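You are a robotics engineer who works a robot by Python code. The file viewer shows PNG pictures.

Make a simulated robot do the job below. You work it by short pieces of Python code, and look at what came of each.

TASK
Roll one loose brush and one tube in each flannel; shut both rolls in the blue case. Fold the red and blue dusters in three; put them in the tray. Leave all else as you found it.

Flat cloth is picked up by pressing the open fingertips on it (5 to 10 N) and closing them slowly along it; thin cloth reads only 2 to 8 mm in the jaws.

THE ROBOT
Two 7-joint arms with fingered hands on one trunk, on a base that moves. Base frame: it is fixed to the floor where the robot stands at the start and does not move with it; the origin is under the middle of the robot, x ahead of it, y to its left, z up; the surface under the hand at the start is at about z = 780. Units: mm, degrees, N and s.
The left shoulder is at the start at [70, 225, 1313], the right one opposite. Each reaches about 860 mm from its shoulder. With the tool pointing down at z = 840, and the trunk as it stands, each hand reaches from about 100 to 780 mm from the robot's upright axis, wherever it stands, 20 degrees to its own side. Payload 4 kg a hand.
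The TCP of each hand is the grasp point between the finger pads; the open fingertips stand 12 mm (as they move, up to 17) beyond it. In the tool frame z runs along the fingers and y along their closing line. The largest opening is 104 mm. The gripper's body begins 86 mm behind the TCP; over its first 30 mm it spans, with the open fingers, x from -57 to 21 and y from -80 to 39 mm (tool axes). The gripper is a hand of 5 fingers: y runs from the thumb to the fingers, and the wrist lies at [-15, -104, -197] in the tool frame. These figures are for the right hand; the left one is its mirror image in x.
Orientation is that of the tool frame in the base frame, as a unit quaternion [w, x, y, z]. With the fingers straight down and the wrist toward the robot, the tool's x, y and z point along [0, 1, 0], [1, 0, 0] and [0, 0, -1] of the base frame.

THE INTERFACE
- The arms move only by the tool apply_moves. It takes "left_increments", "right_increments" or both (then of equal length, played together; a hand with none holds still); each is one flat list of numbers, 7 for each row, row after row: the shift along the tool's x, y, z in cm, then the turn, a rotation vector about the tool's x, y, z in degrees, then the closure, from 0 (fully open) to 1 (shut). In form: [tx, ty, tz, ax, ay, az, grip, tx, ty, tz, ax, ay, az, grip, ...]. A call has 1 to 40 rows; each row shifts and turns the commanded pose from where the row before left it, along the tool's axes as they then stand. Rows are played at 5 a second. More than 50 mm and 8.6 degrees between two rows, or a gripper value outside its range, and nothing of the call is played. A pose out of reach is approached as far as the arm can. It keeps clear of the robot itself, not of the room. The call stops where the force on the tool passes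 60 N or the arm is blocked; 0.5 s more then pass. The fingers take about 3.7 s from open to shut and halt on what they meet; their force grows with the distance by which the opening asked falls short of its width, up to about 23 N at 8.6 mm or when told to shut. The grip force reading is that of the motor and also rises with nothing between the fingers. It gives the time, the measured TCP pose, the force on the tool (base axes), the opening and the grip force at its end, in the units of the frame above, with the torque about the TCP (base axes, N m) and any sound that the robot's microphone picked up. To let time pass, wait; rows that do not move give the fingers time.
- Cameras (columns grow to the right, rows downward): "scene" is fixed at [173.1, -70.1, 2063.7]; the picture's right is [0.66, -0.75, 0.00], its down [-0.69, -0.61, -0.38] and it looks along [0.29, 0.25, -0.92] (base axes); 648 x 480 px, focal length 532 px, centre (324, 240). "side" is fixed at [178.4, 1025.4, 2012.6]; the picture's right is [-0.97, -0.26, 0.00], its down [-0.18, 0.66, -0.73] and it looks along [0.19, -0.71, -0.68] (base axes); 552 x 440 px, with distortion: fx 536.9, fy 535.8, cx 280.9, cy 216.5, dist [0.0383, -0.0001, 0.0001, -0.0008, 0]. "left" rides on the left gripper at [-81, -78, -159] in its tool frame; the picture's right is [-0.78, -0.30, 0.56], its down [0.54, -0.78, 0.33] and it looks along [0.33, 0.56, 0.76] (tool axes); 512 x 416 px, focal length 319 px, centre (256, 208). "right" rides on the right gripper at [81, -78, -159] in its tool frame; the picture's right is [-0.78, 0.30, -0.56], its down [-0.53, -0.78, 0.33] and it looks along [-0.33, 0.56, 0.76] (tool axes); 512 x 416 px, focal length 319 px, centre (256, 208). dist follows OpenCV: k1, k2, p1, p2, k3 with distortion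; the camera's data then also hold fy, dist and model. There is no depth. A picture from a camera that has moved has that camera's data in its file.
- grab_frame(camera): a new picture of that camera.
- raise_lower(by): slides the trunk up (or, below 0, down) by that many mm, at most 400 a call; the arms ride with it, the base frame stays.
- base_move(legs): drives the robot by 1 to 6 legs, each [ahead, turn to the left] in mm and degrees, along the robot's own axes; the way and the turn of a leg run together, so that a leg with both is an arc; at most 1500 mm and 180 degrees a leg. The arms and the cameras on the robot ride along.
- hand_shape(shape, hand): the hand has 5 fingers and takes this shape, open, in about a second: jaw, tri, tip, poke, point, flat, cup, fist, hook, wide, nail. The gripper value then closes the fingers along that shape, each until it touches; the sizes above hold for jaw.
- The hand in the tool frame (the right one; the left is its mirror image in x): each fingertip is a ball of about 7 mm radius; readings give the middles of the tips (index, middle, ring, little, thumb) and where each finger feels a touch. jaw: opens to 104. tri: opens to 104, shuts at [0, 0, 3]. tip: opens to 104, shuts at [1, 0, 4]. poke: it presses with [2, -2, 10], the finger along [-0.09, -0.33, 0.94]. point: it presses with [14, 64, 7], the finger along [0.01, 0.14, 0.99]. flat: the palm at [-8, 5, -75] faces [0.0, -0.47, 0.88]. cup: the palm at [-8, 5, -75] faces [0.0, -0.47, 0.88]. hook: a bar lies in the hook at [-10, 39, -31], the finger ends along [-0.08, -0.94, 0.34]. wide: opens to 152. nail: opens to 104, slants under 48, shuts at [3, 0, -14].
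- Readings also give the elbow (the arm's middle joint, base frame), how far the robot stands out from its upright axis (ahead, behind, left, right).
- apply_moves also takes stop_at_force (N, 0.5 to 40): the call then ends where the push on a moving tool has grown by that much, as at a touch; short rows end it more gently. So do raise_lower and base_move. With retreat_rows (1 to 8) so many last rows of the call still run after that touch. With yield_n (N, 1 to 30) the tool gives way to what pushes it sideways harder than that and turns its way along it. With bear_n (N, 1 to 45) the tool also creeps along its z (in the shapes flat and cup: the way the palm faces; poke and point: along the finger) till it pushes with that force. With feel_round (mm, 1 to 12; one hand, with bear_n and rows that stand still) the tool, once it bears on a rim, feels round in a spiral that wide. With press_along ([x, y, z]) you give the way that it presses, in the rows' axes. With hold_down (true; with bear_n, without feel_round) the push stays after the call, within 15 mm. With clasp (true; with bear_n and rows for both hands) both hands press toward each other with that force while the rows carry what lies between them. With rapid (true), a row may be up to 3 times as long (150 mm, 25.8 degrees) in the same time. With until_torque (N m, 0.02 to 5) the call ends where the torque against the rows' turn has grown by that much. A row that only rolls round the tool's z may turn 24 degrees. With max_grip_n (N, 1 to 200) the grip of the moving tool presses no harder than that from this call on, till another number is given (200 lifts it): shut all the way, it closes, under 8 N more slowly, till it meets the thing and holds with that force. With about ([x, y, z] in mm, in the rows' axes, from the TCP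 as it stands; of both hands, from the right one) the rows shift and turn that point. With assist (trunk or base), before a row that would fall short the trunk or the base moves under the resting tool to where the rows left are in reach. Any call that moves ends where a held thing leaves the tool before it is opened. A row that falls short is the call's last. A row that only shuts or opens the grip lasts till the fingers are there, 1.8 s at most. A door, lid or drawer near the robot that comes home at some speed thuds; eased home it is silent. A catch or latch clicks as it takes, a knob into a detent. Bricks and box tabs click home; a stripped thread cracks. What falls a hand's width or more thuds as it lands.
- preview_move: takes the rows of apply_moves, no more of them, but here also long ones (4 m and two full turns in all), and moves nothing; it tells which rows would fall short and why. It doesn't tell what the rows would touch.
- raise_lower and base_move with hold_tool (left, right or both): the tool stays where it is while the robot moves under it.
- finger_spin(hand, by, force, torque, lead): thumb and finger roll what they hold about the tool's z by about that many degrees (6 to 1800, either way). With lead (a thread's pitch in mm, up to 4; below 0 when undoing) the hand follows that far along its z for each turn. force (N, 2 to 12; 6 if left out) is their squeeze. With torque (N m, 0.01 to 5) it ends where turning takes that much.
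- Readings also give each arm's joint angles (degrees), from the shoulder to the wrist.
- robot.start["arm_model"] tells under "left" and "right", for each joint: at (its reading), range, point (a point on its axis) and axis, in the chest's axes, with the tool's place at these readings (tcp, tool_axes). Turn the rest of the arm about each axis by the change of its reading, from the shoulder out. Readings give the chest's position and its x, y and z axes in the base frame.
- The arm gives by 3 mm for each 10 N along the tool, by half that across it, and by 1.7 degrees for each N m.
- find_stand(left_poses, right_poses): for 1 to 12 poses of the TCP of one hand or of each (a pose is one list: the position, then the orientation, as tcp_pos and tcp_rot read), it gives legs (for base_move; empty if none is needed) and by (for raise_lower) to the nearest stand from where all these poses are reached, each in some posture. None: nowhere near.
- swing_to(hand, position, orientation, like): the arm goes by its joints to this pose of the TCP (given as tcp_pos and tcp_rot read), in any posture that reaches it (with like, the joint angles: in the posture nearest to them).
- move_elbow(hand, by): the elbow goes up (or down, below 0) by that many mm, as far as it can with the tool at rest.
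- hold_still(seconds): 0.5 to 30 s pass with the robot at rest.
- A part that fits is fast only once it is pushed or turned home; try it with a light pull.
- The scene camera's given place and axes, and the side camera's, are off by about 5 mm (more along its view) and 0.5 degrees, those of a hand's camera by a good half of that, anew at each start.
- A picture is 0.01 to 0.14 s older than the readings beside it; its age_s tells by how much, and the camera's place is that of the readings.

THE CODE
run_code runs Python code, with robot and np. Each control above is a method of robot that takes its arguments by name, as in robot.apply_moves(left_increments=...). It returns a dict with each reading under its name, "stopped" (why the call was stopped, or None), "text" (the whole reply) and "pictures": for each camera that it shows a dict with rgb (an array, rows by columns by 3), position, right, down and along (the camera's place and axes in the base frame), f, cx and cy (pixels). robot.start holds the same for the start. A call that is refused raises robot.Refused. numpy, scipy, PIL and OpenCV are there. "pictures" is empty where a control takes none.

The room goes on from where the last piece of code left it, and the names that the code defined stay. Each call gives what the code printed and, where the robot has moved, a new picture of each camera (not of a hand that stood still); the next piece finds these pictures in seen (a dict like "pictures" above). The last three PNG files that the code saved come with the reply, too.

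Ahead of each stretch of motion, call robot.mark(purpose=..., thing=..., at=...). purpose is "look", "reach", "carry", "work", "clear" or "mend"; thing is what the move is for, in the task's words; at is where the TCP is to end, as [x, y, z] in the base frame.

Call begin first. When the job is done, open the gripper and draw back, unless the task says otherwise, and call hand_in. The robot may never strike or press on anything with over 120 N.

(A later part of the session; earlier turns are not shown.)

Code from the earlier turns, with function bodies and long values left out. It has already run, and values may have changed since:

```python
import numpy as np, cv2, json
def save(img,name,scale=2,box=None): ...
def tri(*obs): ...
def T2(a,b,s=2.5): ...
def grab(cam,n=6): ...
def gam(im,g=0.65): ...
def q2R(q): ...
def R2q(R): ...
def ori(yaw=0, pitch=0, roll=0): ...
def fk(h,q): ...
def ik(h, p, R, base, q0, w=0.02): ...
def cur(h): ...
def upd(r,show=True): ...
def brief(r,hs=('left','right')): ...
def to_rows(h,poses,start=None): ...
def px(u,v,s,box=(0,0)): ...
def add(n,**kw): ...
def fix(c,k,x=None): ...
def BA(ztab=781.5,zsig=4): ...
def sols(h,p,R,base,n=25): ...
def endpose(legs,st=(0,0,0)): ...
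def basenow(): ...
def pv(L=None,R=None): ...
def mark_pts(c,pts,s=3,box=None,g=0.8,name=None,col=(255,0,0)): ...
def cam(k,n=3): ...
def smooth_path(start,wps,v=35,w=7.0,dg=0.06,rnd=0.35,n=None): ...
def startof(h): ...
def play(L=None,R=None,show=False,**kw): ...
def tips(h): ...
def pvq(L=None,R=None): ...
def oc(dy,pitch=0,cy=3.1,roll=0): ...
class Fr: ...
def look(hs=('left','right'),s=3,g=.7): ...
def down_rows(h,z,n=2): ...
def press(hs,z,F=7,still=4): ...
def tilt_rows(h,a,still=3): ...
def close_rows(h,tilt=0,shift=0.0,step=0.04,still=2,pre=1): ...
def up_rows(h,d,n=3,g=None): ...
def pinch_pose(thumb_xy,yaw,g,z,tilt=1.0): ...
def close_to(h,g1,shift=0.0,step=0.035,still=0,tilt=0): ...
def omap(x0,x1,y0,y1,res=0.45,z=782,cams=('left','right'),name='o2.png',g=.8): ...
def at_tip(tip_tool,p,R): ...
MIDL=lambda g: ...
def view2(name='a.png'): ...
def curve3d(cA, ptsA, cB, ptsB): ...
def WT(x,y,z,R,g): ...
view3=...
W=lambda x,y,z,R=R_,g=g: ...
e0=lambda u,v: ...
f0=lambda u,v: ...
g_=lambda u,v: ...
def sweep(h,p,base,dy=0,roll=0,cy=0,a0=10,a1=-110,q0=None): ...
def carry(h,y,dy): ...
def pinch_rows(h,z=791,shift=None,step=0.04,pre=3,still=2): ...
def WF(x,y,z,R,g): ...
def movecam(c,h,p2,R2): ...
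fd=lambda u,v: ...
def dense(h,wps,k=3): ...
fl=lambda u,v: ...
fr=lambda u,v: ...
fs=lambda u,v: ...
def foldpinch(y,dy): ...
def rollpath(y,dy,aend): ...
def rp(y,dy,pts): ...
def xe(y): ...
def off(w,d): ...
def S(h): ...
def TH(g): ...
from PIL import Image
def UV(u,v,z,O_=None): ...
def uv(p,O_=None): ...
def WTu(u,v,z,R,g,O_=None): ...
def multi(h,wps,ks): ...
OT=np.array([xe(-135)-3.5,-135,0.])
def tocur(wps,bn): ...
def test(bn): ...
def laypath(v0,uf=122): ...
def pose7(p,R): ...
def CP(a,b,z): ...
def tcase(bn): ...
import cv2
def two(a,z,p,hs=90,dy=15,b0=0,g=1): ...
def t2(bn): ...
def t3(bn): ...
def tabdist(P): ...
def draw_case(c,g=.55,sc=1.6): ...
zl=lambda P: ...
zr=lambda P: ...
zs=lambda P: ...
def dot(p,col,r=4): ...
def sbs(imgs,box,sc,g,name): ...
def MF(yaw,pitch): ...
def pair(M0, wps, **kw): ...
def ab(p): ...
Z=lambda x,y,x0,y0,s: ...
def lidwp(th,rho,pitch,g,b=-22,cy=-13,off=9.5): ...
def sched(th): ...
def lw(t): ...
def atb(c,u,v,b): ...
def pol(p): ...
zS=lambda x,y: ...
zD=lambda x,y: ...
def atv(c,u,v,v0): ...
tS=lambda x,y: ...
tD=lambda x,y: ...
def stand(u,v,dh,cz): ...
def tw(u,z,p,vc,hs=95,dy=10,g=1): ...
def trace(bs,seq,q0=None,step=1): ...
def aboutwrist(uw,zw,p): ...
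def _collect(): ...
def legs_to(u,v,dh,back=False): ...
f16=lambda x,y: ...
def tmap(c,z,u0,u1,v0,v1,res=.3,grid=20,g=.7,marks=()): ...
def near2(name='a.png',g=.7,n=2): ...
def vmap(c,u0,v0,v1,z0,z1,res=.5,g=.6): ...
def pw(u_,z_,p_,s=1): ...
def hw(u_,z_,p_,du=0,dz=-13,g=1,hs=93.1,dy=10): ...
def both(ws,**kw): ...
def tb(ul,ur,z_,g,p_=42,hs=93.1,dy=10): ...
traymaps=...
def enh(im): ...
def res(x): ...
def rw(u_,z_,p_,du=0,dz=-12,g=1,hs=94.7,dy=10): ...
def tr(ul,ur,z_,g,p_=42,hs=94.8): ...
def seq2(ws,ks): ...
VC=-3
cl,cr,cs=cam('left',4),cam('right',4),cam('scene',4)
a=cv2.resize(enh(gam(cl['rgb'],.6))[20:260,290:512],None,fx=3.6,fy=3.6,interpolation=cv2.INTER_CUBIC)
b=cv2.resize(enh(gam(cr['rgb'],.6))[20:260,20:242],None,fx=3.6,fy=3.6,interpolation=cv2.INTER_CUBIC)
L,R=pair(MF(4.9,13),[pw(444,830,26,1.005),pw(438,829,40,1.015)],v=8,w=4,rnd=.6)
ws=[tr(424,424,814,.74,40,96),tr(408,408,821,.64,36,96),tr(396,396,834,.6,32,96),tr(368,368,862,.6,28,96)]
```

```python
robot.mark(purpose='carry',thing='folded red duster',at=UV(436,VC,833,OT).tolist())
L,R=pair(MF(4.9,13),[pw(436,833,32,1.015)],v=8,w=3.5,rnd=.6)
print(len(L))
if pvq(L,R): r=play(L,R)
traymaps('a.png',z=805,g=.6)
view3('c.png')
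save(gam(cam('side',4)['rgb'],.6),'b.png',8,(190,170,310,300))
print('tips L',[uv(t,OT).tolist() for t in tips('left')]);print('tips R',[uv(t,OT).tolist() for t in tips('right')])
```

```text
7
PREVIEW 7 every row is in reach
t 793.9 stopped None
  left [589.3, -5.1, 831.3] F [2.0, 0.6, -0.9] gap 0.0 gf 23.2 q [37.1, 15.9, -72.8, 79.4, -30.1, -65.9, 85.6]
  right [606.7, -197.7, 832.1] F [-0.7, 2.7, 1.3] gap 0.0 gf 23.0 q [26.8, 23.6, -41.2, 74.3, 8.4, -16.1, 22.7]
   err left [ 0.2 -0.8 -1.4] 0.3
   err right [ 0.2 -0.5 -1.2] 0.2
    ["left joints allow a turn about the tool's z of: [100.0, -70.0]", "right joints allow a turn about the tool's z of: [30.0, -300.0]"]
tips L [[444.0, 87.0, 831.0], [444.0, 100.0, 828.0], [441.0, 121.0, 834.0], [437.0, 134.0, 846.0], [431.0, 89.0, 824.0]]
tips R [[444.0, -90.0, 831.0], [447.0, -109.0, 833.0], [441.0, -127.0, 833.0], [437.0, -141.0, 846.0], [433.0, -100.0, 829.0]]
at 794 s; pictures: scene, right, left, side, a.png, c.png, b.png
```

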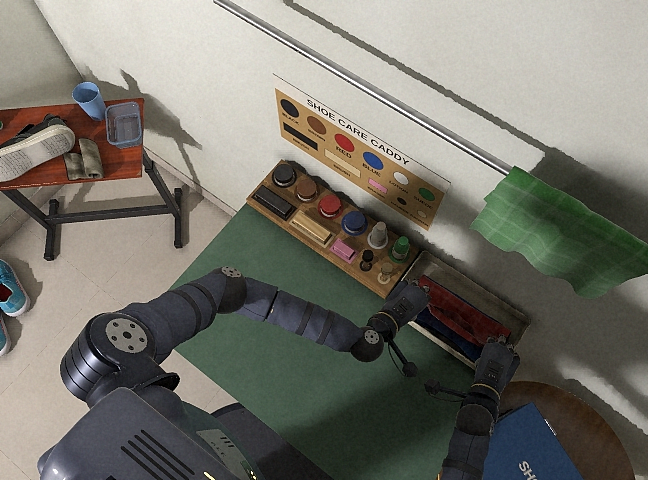

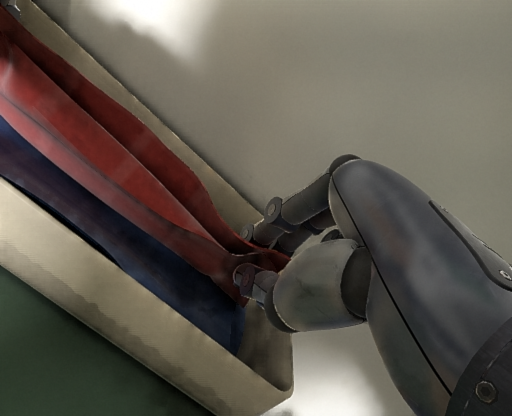

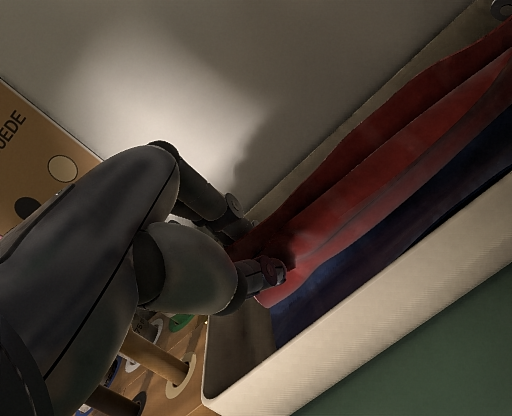

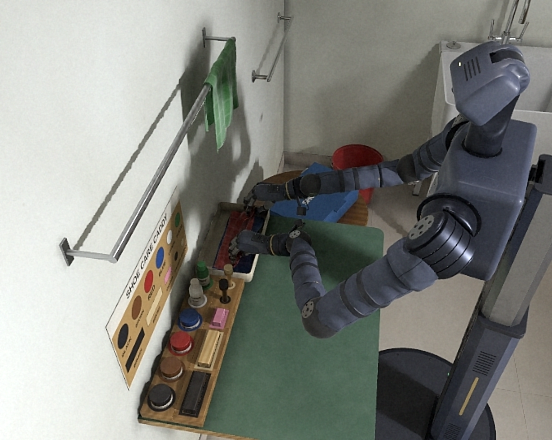

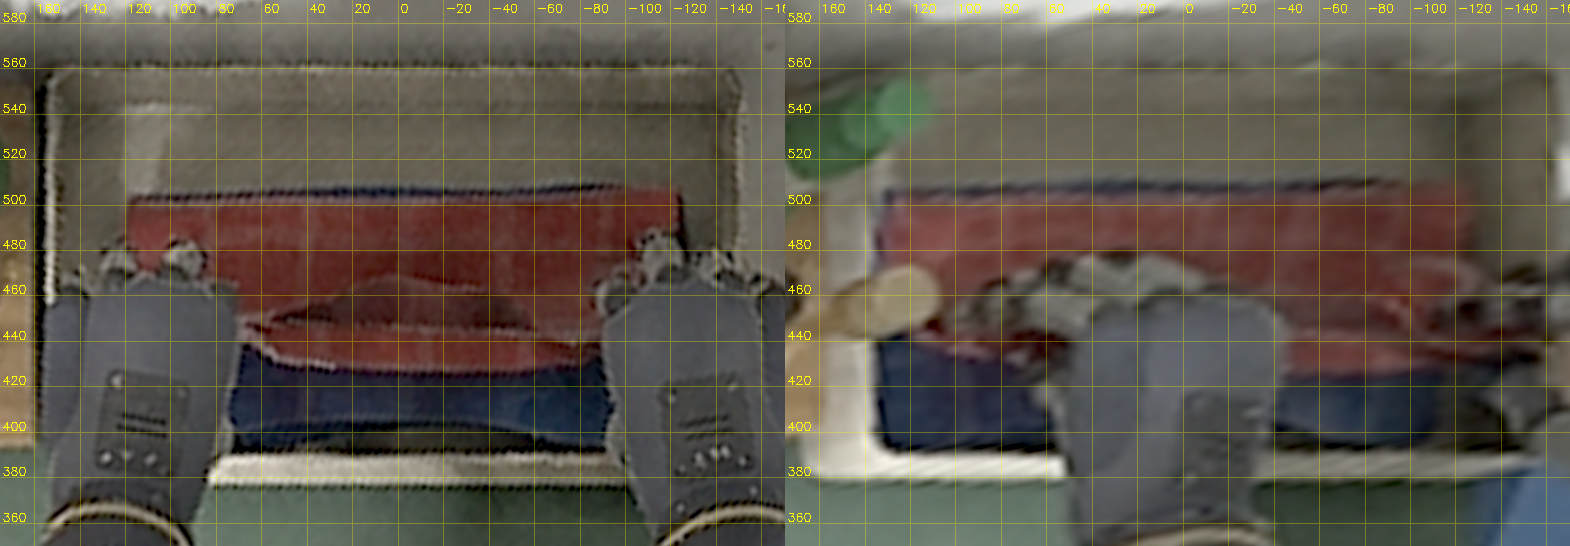

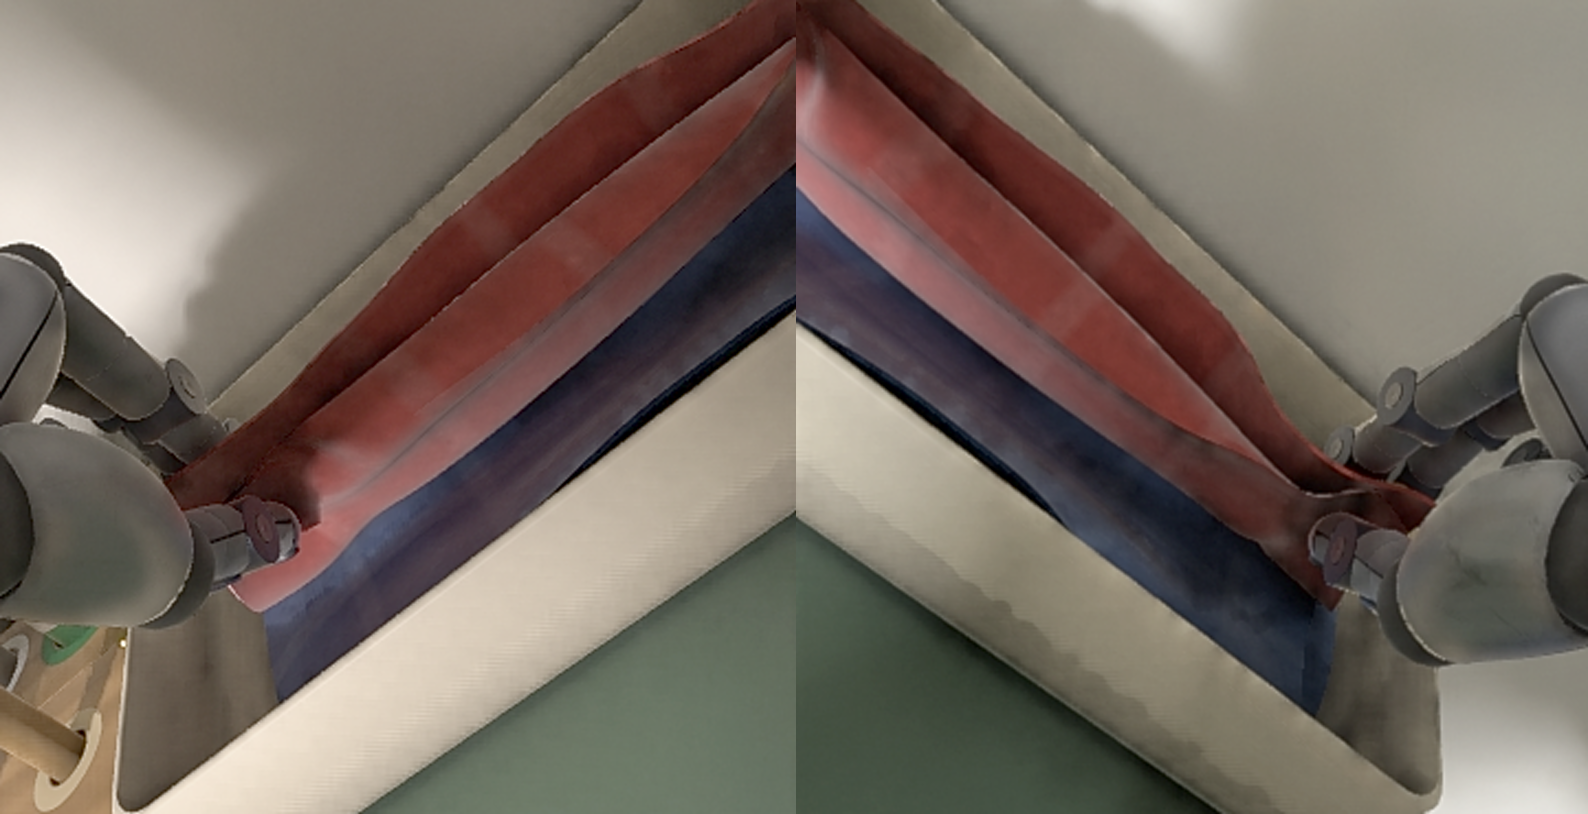

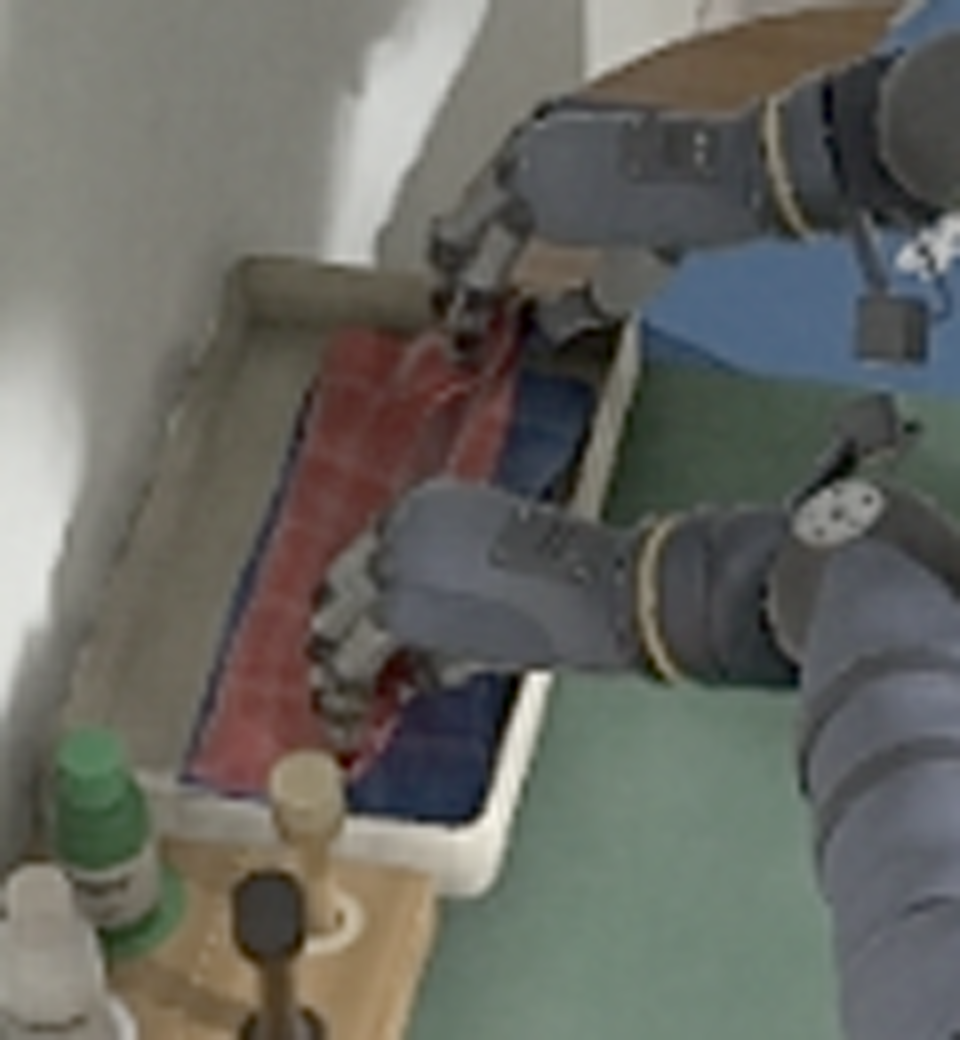

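```python
robot.mark(purpose='mend',thing='folded red duster',at=UV(453,VC,833,OT).tolist())
L,R=pair(MF(4.9,32),[pw(462,862,32),pw(497,887,33),pw(521,895,35),pw(521,874,35),pw(502,857,34),pw(476,842,33),pw(453,834,32)],v=9,w=3,rnd=.45)
print(len(L),[uv(p[0],OT)[[0,2]].astype(int).tolist() for p in R])
if pvq(L,R): r=play(L,R)
traymaps('a.png',z=812,g=.6)
view3('c.png')
save(gam(cam('side',4)['rgb'],.6),'b.png',8,(190,170,310,300))
print('tips L',[uv(t,OT).tolist() for t in tips('left')]);print('tips R',[uv(t,OT).tolist() for t in tips('right')])
```

```text
25 [[438, 835], [444, 842], [450, 848], [456, 855], [462, 861], [469, 867], [476, 872], [483, 877], [490, 882], [498, 886], [506, 890], [514, 892], [519, 890], [521, 885], [519, 877], [516, 870], [510, 864], [503, 858], [496, 853], [488, 849], [480, 845], [472, 841], [464, 838], [456, 835], [453, 834]]
PREVIEW 25 every row is in reach
t 799.2 stopped None
  left [606.2, -3.1, 833.5] F [2.0, -0.8, -1.7] gap 0.0 gf 23.5 q [38.2, 15.5, -71.8, 76.8, -29.7, -63.6, 85.4]
  right [623.8, -196.2, 832.9] F [0.6, 2.4, 0.9] gap 0.0 gf 23.4 q [29.5, 21.8, -41.7, 70.1, 10.8, -15.0, 20.3]
   err left [ 0.2 -0.2 -0.2] 0.3
   err right [ 0.4 -0.5 -1.4] 0.3
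    ["left joints allow a turn about the tool's z of: [90.0, -70.0]", "right joints allow a turn about the tool's z of: [30.0, -120.0]"]
tips L [[461.0, 88.0, 833.0], [461.0, 100.0, 831.0], [458.0, 122.0, 837.0], [454.0, 134.0, 849.0], [449.0, 89.0, 827.0]]
tips R [[462.0, -90.0, 832.0], [464.0, -109.0, 834.0], [458.0, -127.0, 834.0], [454.0, -141.0, 847.0], [451.0, -100.0, 830.0]]
at 799 s; pictures: scene, right, left, side, a.png, c.png, b.png
```

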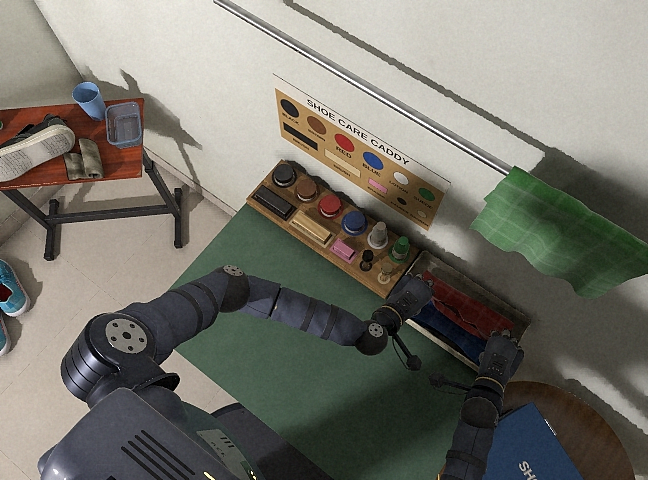

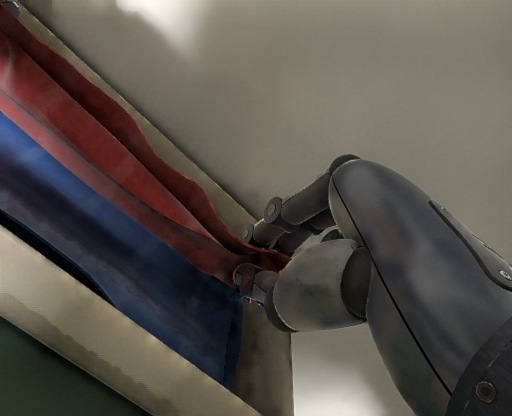

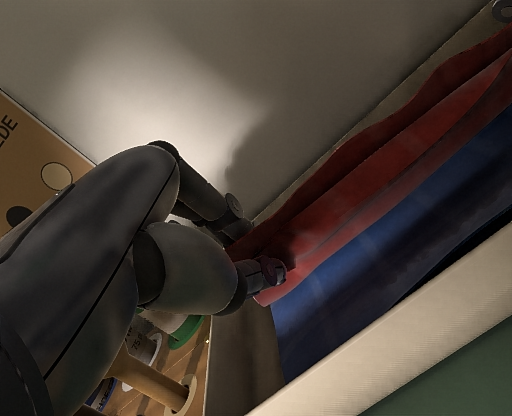

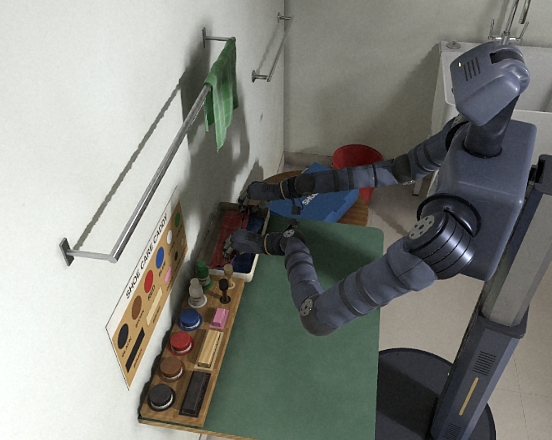

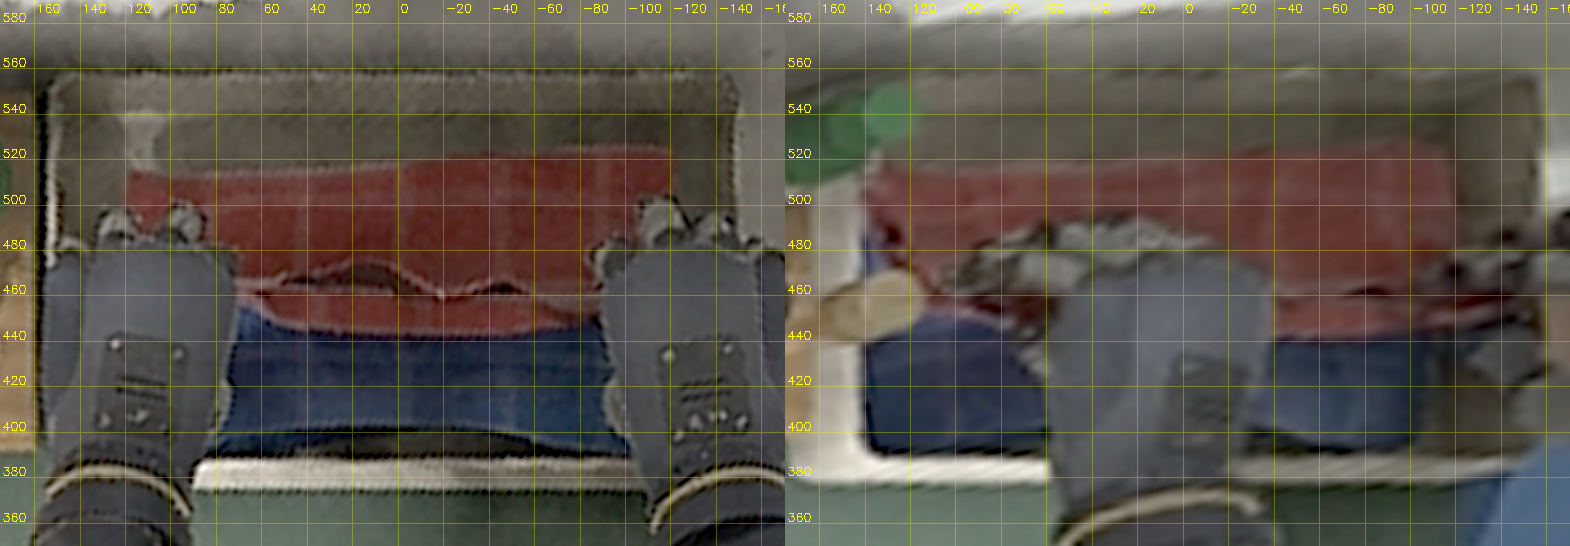

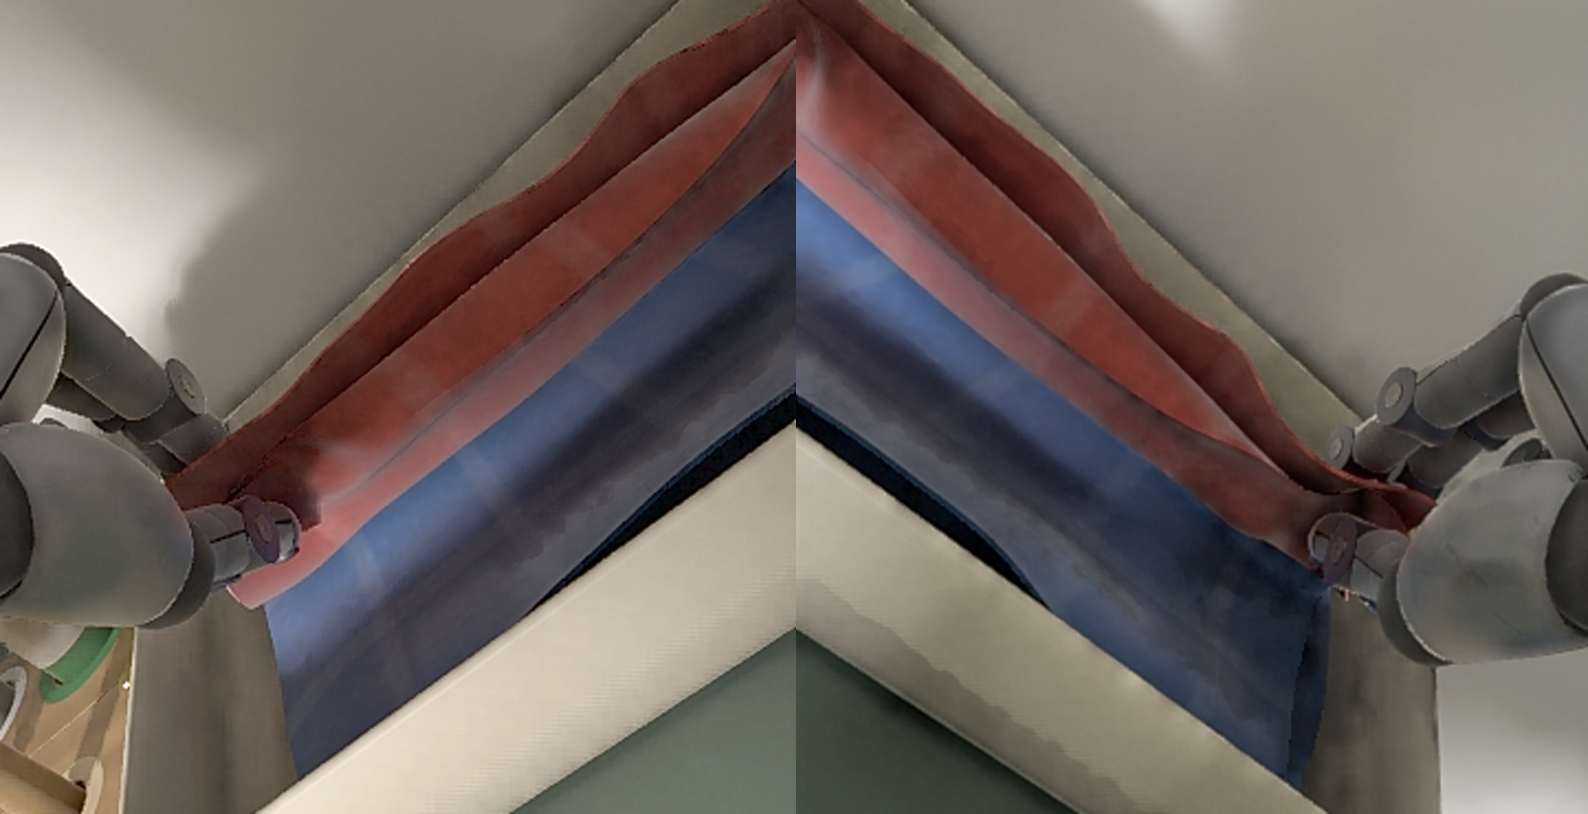

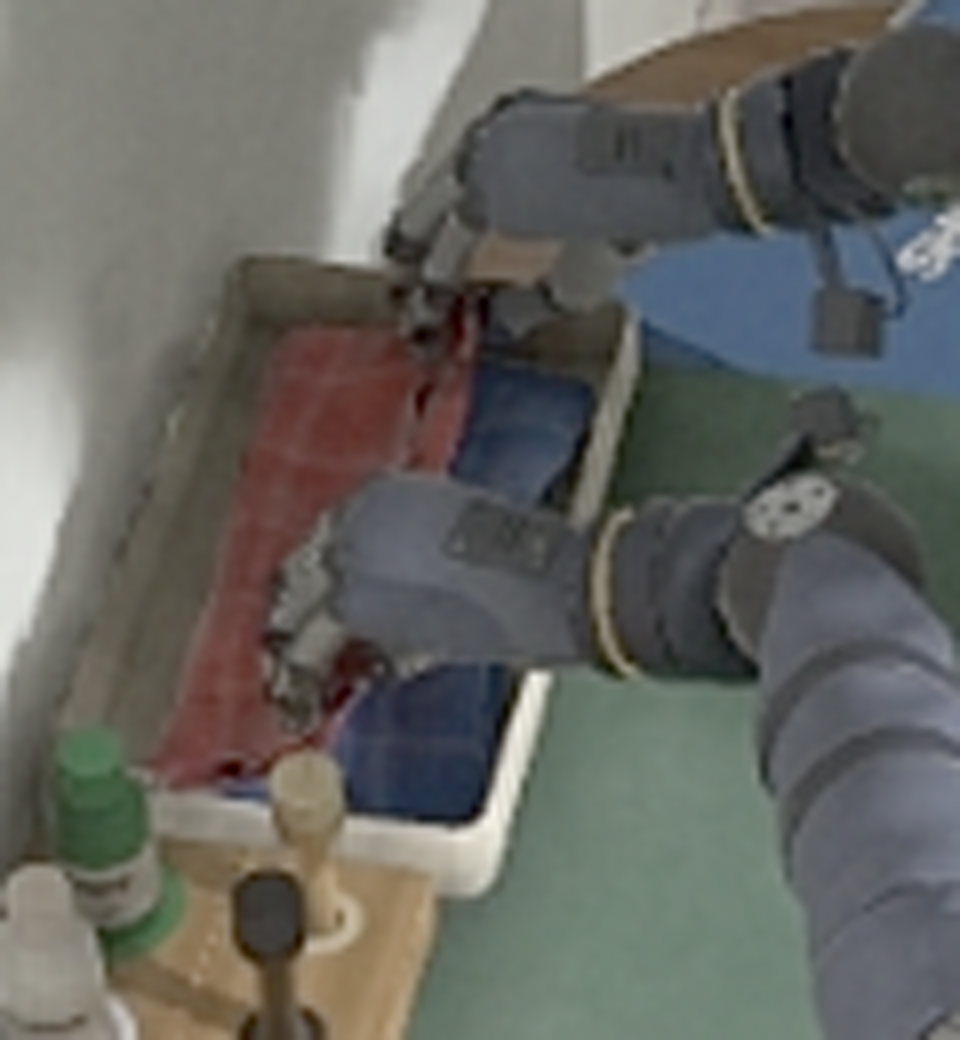

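```python
ws=[tr(436,437,819,.74,29,95),tr(416,416,826,.62,22,95),tr(400,400,838,.58,19,95),tr(372,372,874,.45,19,96)]
L,R=seq2(ws,[6,4,3,4])
endw=hw(290,985,28,0,0,0,104)
L+=smooth_path(L[-1],[endw[0]],n=9);R+=smooth_path(R[-1],[endw[1]],n=9)
robot.mark(purpose='clear',thing='folded red duster',at=UV(290,VC,985,OT).tolist())
if pvq(L,R): r=play(L,R)
traymaps('a.png',z=812,g=.6)
view3('c.png')
save(gam(cam('side',4)['rgb'],.6),'b.png',8,(190,170,310,300))
```

```text
PREVIEW 26 every row is in reach
t 805.5 stopped None
  left [443.1, -8.9, 983.6] F [2.2, 1.2, -1.0] gap 103.8 gf 0.0 q [38.3, 19.0, -73.9, 122.3, -22.0, -102.7, 69.0]
  right [460.9, -216.5, 983.0] F [0.2, 1.0, -0.6] gap 96.3 gf 0.1 q [16.7, 49.5, -35.0, 124.6, 14.0, -46.1, 34.9]
   err left [-0.3  0.7 -1.4] 0.4
   err right [-0.3  0.3 -2. ] 0.5
    ["left joints allow a turn about the tool's z of: [300.0, -50.0]", "right joints allow a turn about the tool's z of: [100.0, -270.0]"]
at 808 s; pictures: scene, right, left, side, a.png, c.png, b.png
```

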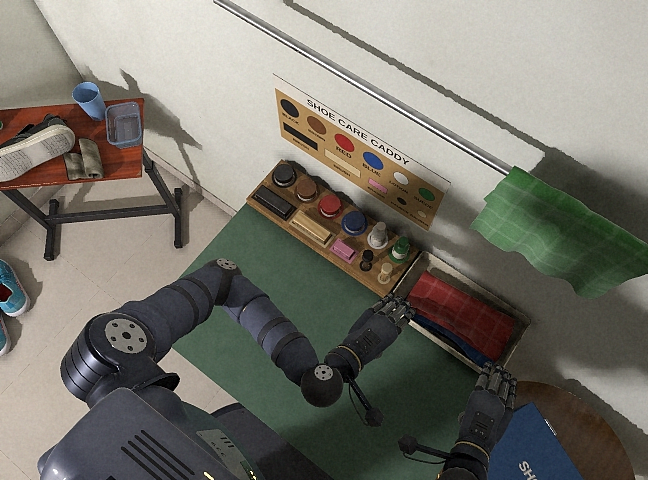

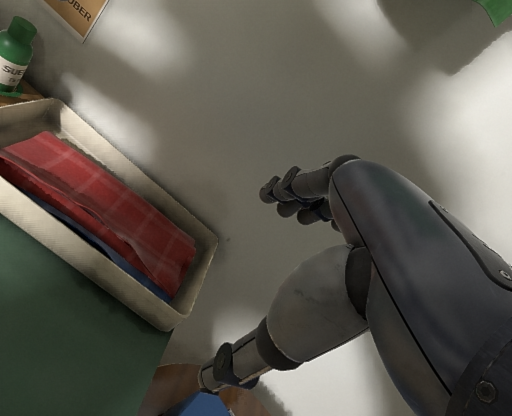

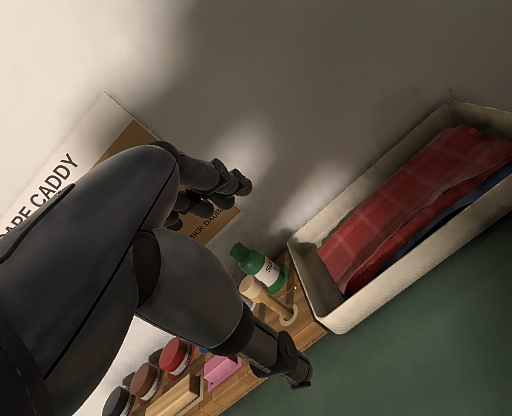

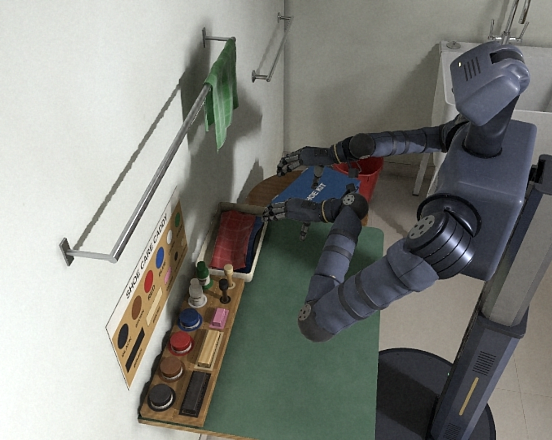

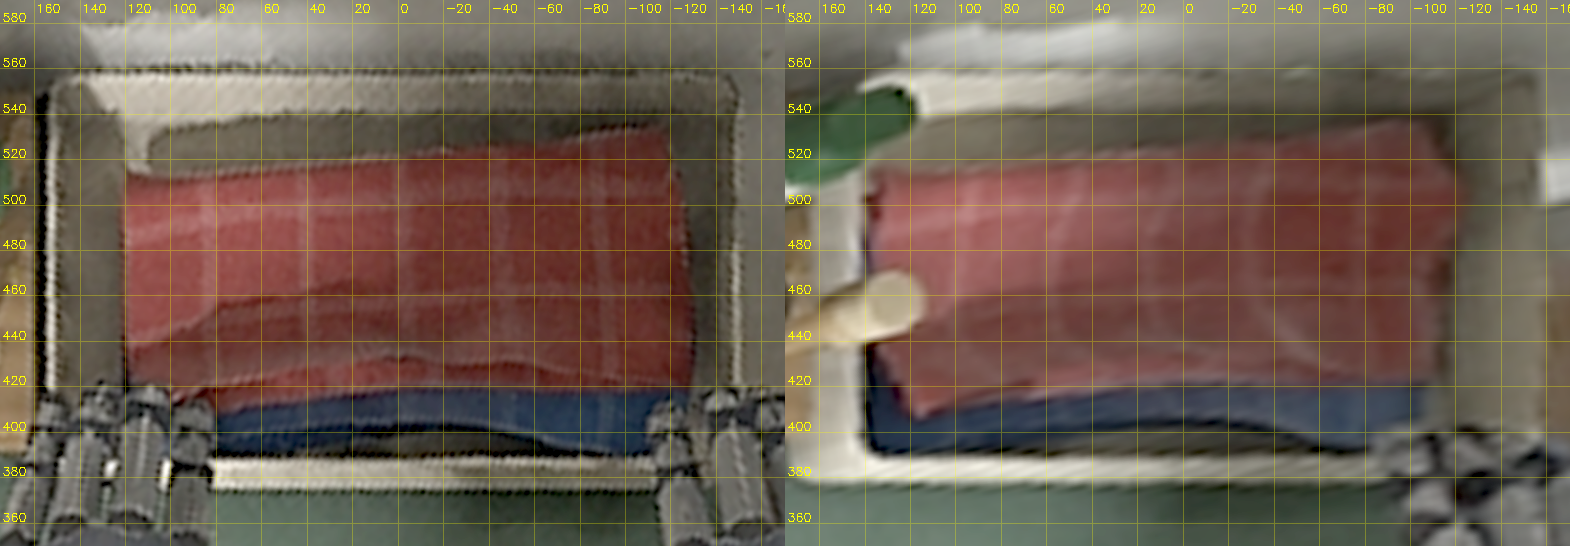

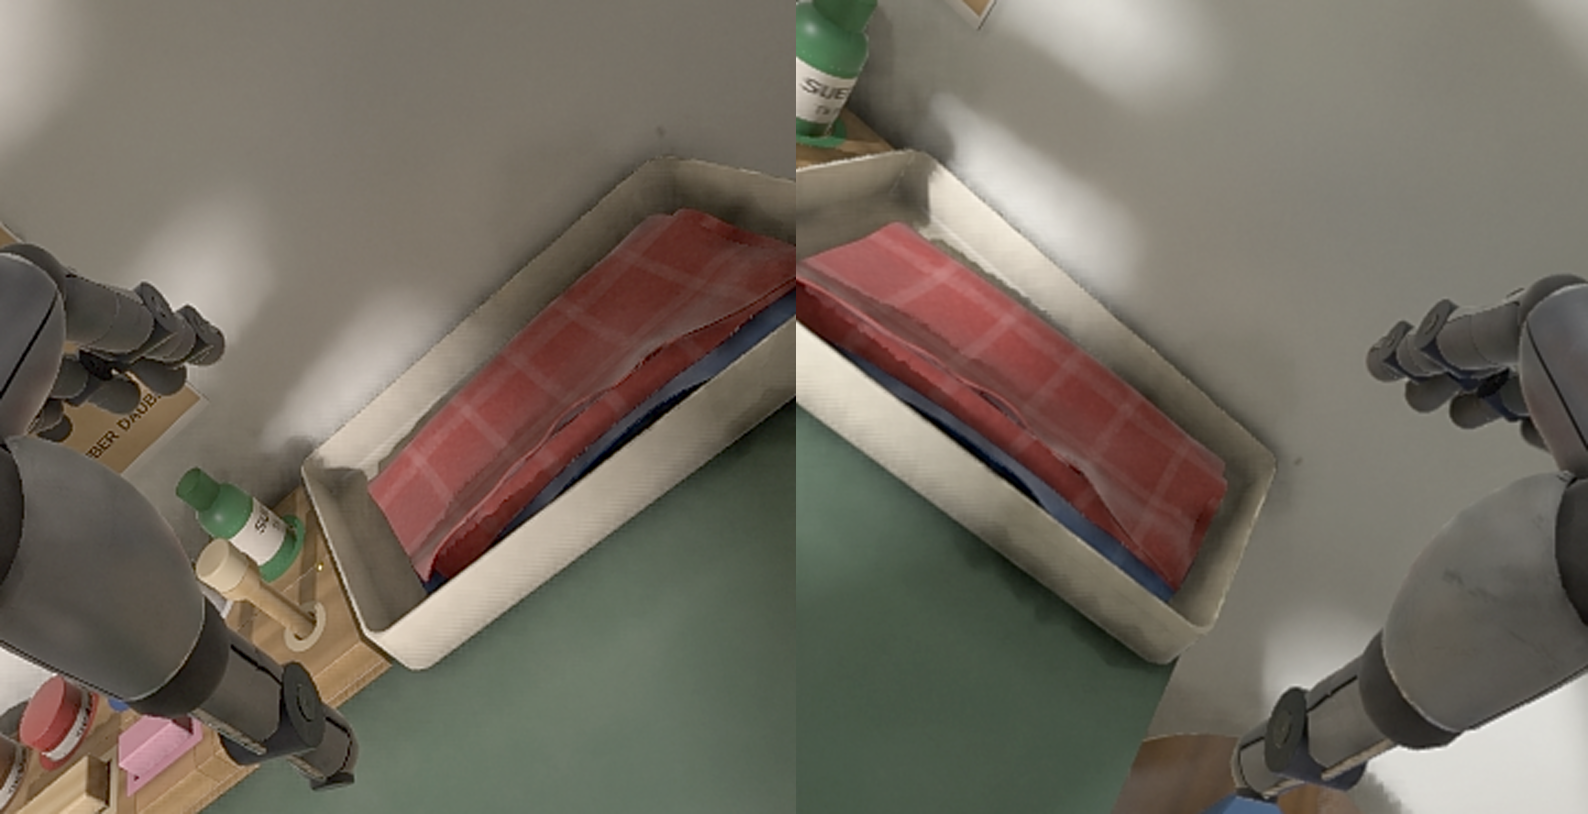

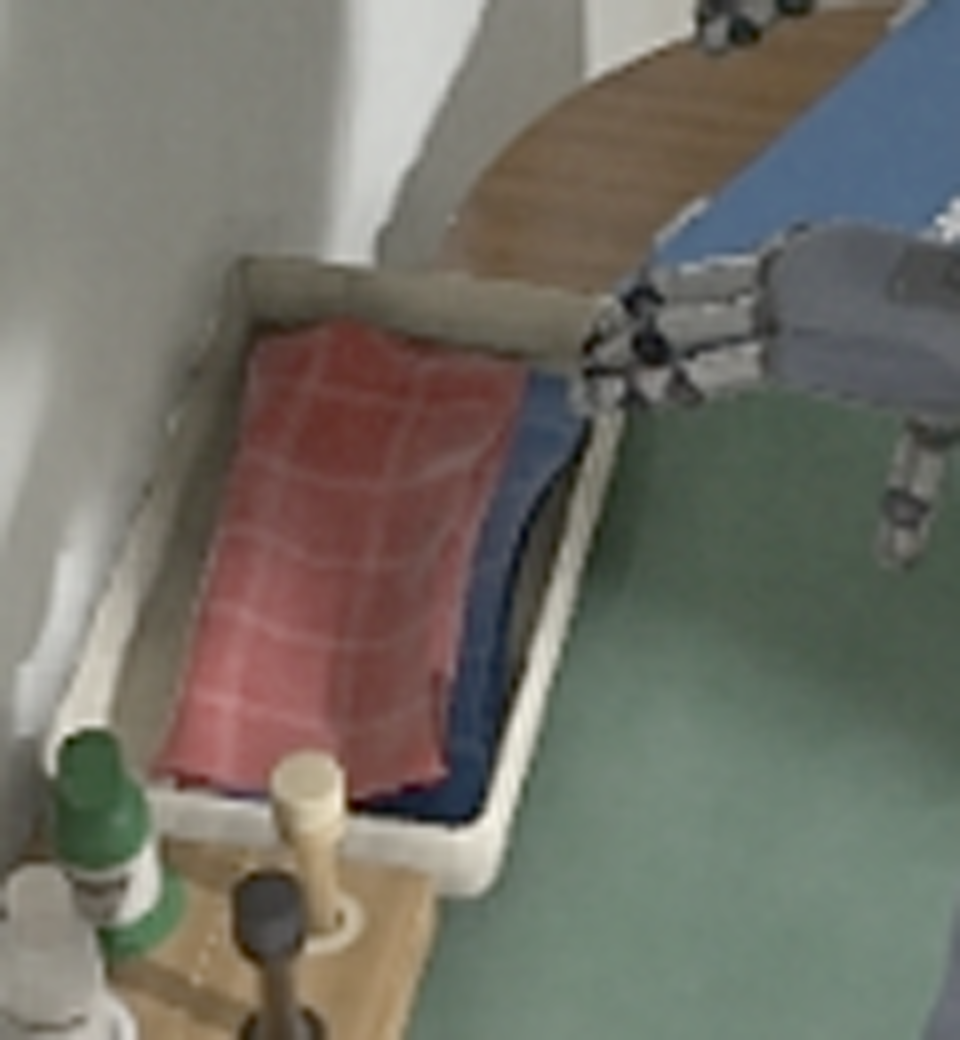

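```python
cl,cr,cs,cd=cam('left',5),cam('right',5),cam('scene',5),cam('side',5)
s0=robot.start['pictures']
Image.fromarray(np.vstack([np.hstack([cv2.resize(gam(x,.8),None,fx=1.25,fy=1.25) for x in (s0['scene']['rgb'],cs['rgb'])]),
  np.hstack([cv2.resize(gam(x,.8),(810,646)) for x in (s0['side']['rgb'],cd['rgb'])])])).save('a.png')
a=cv2.resize(gam(cl['rgb'],.55)[90:340,280:512],None,fx=3.5,fy=3.5,interpolation=cv2.INTER_CUBIC)
b=cv2.resize(gam(cr['rgb'],.55)[90:340,0:232],None,fx=3.5,fy=3.5,interpolation=cv2.INTER_CUBIC)
Image.fromarray(np.hstack([a,b])).save('b.png');print(a.shape)
print(r['text'])
```

```text
(875, 812, 3)
t: 805.5
left_tcp_pos: [443.1, -8.9, 983.6]
left_tcp_rot: [0.146, 0.718, 0.653, 0.19]
left_wrist_force: [2.2, 1.2, -1.0]
left_wrist_torque: [-0.05, 0.17, -0.49]
left_finger_gap: 103.8
left_gripper_force: 0.0
left_shape: jaw
left_fingertips: [[-7.1, 58.7, 3.1], [10.0, 59.2, 4.1], [26.9, 60.0, -0.6], [42.4, 56.4, -19.9], [0.0, -59.1, 2.5]]
left_joint angles: [38.3, 19.0, -73.9, 122.3, -22.0, -102.7, 69.0]
left_elbow: [284.0, 306.0, 1022.0]
right_tcp_pos: [460.9, -216.5, 983.0]
right_tcp_rot: [0.183, 0.592, 0.768, 0.163]
right_wrist_force: [0.2, 1.0, -0.6]
right_wrist_torque: [-0.11, -0.06, -0.07]
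right_finger_gap: 96.3
right_gripper_force: 0.1
right_shape: jaw
right_fingertips: [[6.0, 58.0, 3.7], [-11.1, 58.3, 4.0], [-26.7, 60.1, -0.6], [-42.1, 53.8, -18.2], [0.2, -59.6, 0.6]]
right_joint angles: [16.7, 49.5, -35.0, 124.6, 14.0, -46.1, 34.9]
right_elbow: [37.0, -447.0, 1059.0]
left joints allow a turn about the tool's z of: [300.0, -50.0]
right joints allow a turn about the tool's z of: [100.0, -270.0]
trunk travel left (down, up): [-763.0, 177.0]
robot x, y, heading: [-35.1, 37.5, -9.4]
stands out: [600.0, 270.0, 380.0, 550.0]
chest position: [-35.2, 39.4, 1267.7]
chest axes: [[0.9869, -0.1613, -0.0002], [0.1613, 0.9869, 0.0001], [0.0001, -0.0001, 1.0]]
at 813 s; pictures: a.png, b.png
```

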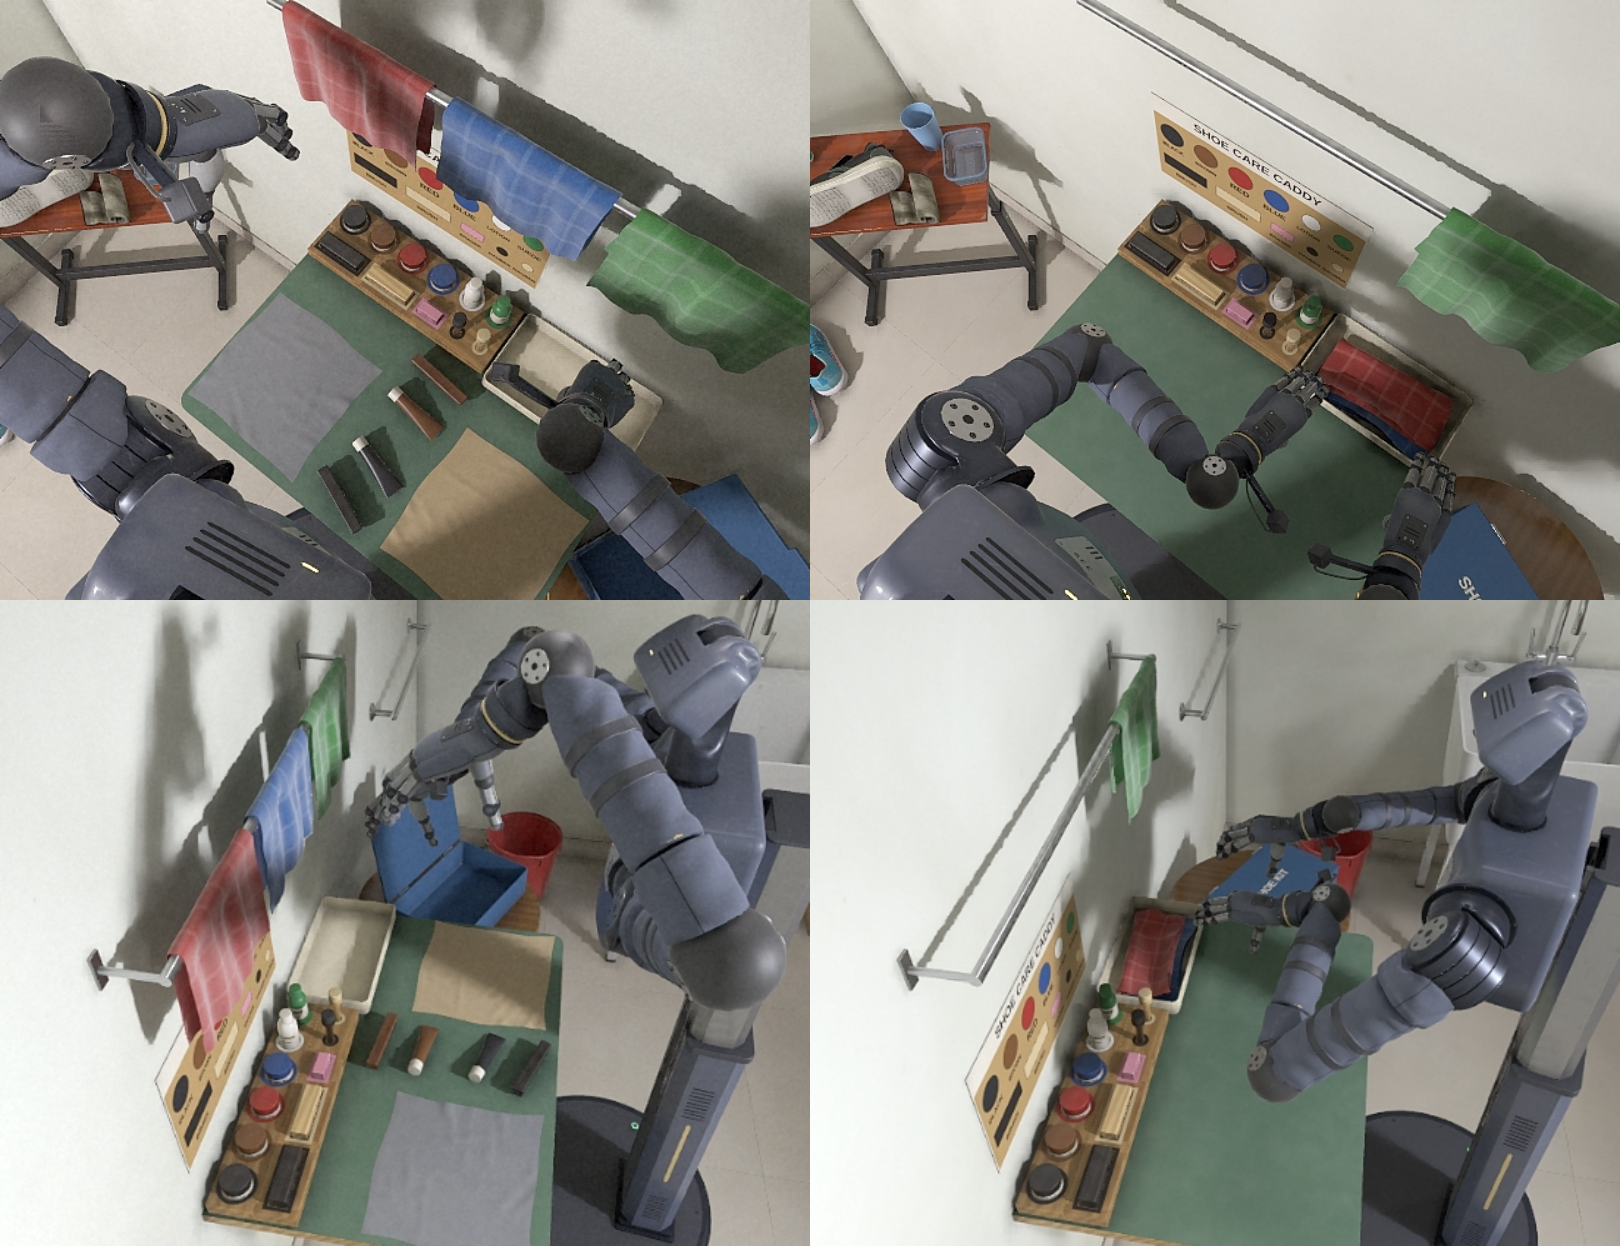

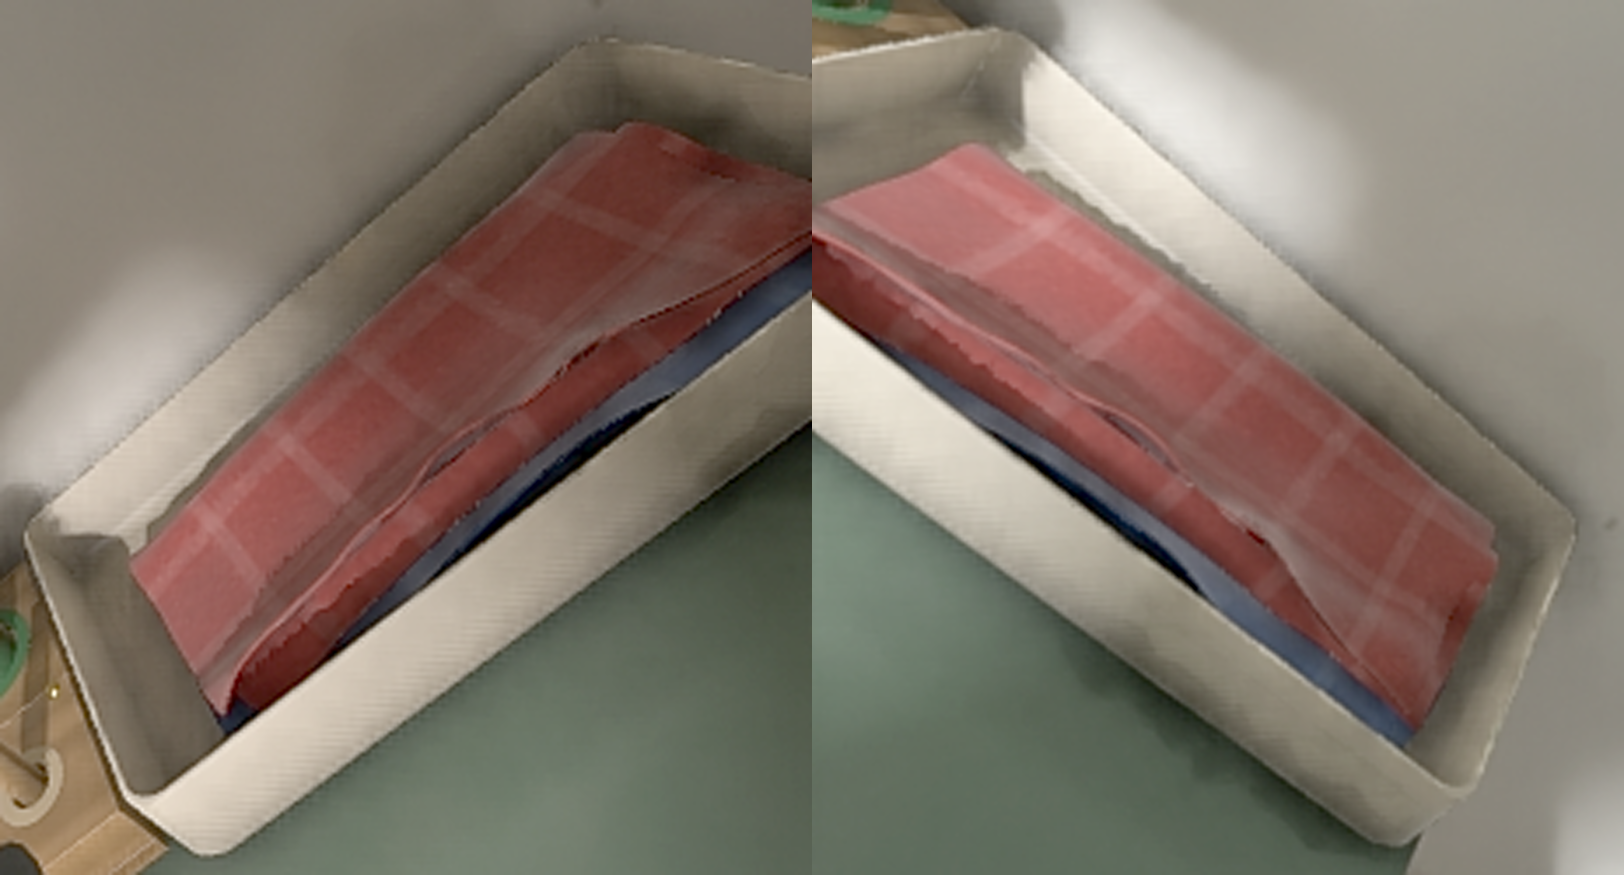

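```python
for nm,pl,pr in (('hem mid',(505,412),(1190,480)),('line2 mid',(362,372),(1250,368)),('line1 mid',(440,425),(1188,432)),('hem left',(385,505),(1060,385)),('hem right',(630,325),(1295,570))):
    P,e=tri((cl,*Z(*pl,280,90,3.5)),(cr,*Z(pr[0]-812,pr[1],0,90,3.5)));print(nm,uv(P,OT),e)
a=cv2.resize(gam(cd['rgb'],.7)[140:240,235:395],None,fx=5,fy=5,interpolation=cv2.INTER_CUBIC)
b=cv2.resize(gam(cs['rgb'],.7)[380:480,440:600],None,fx=5,fy=5,interpolation=cv2.INTER_CUBIC)
Image.fromarray(np.hstack([a,b])).save('a.png')
```

```text
hem mid [443. -18. 798.] [0.6, 0.6]
line2 mid [533.  -0. 782.] [1.7, 1.7]
line1 mid [478.  -4. 782.] [1.8, 1.8]
hem left [437.  31. 803.] [0.8, 0.8]
hem right [444. -65. 794.] [1.4, 1.4]
at 813 s; pictures: a.png
```

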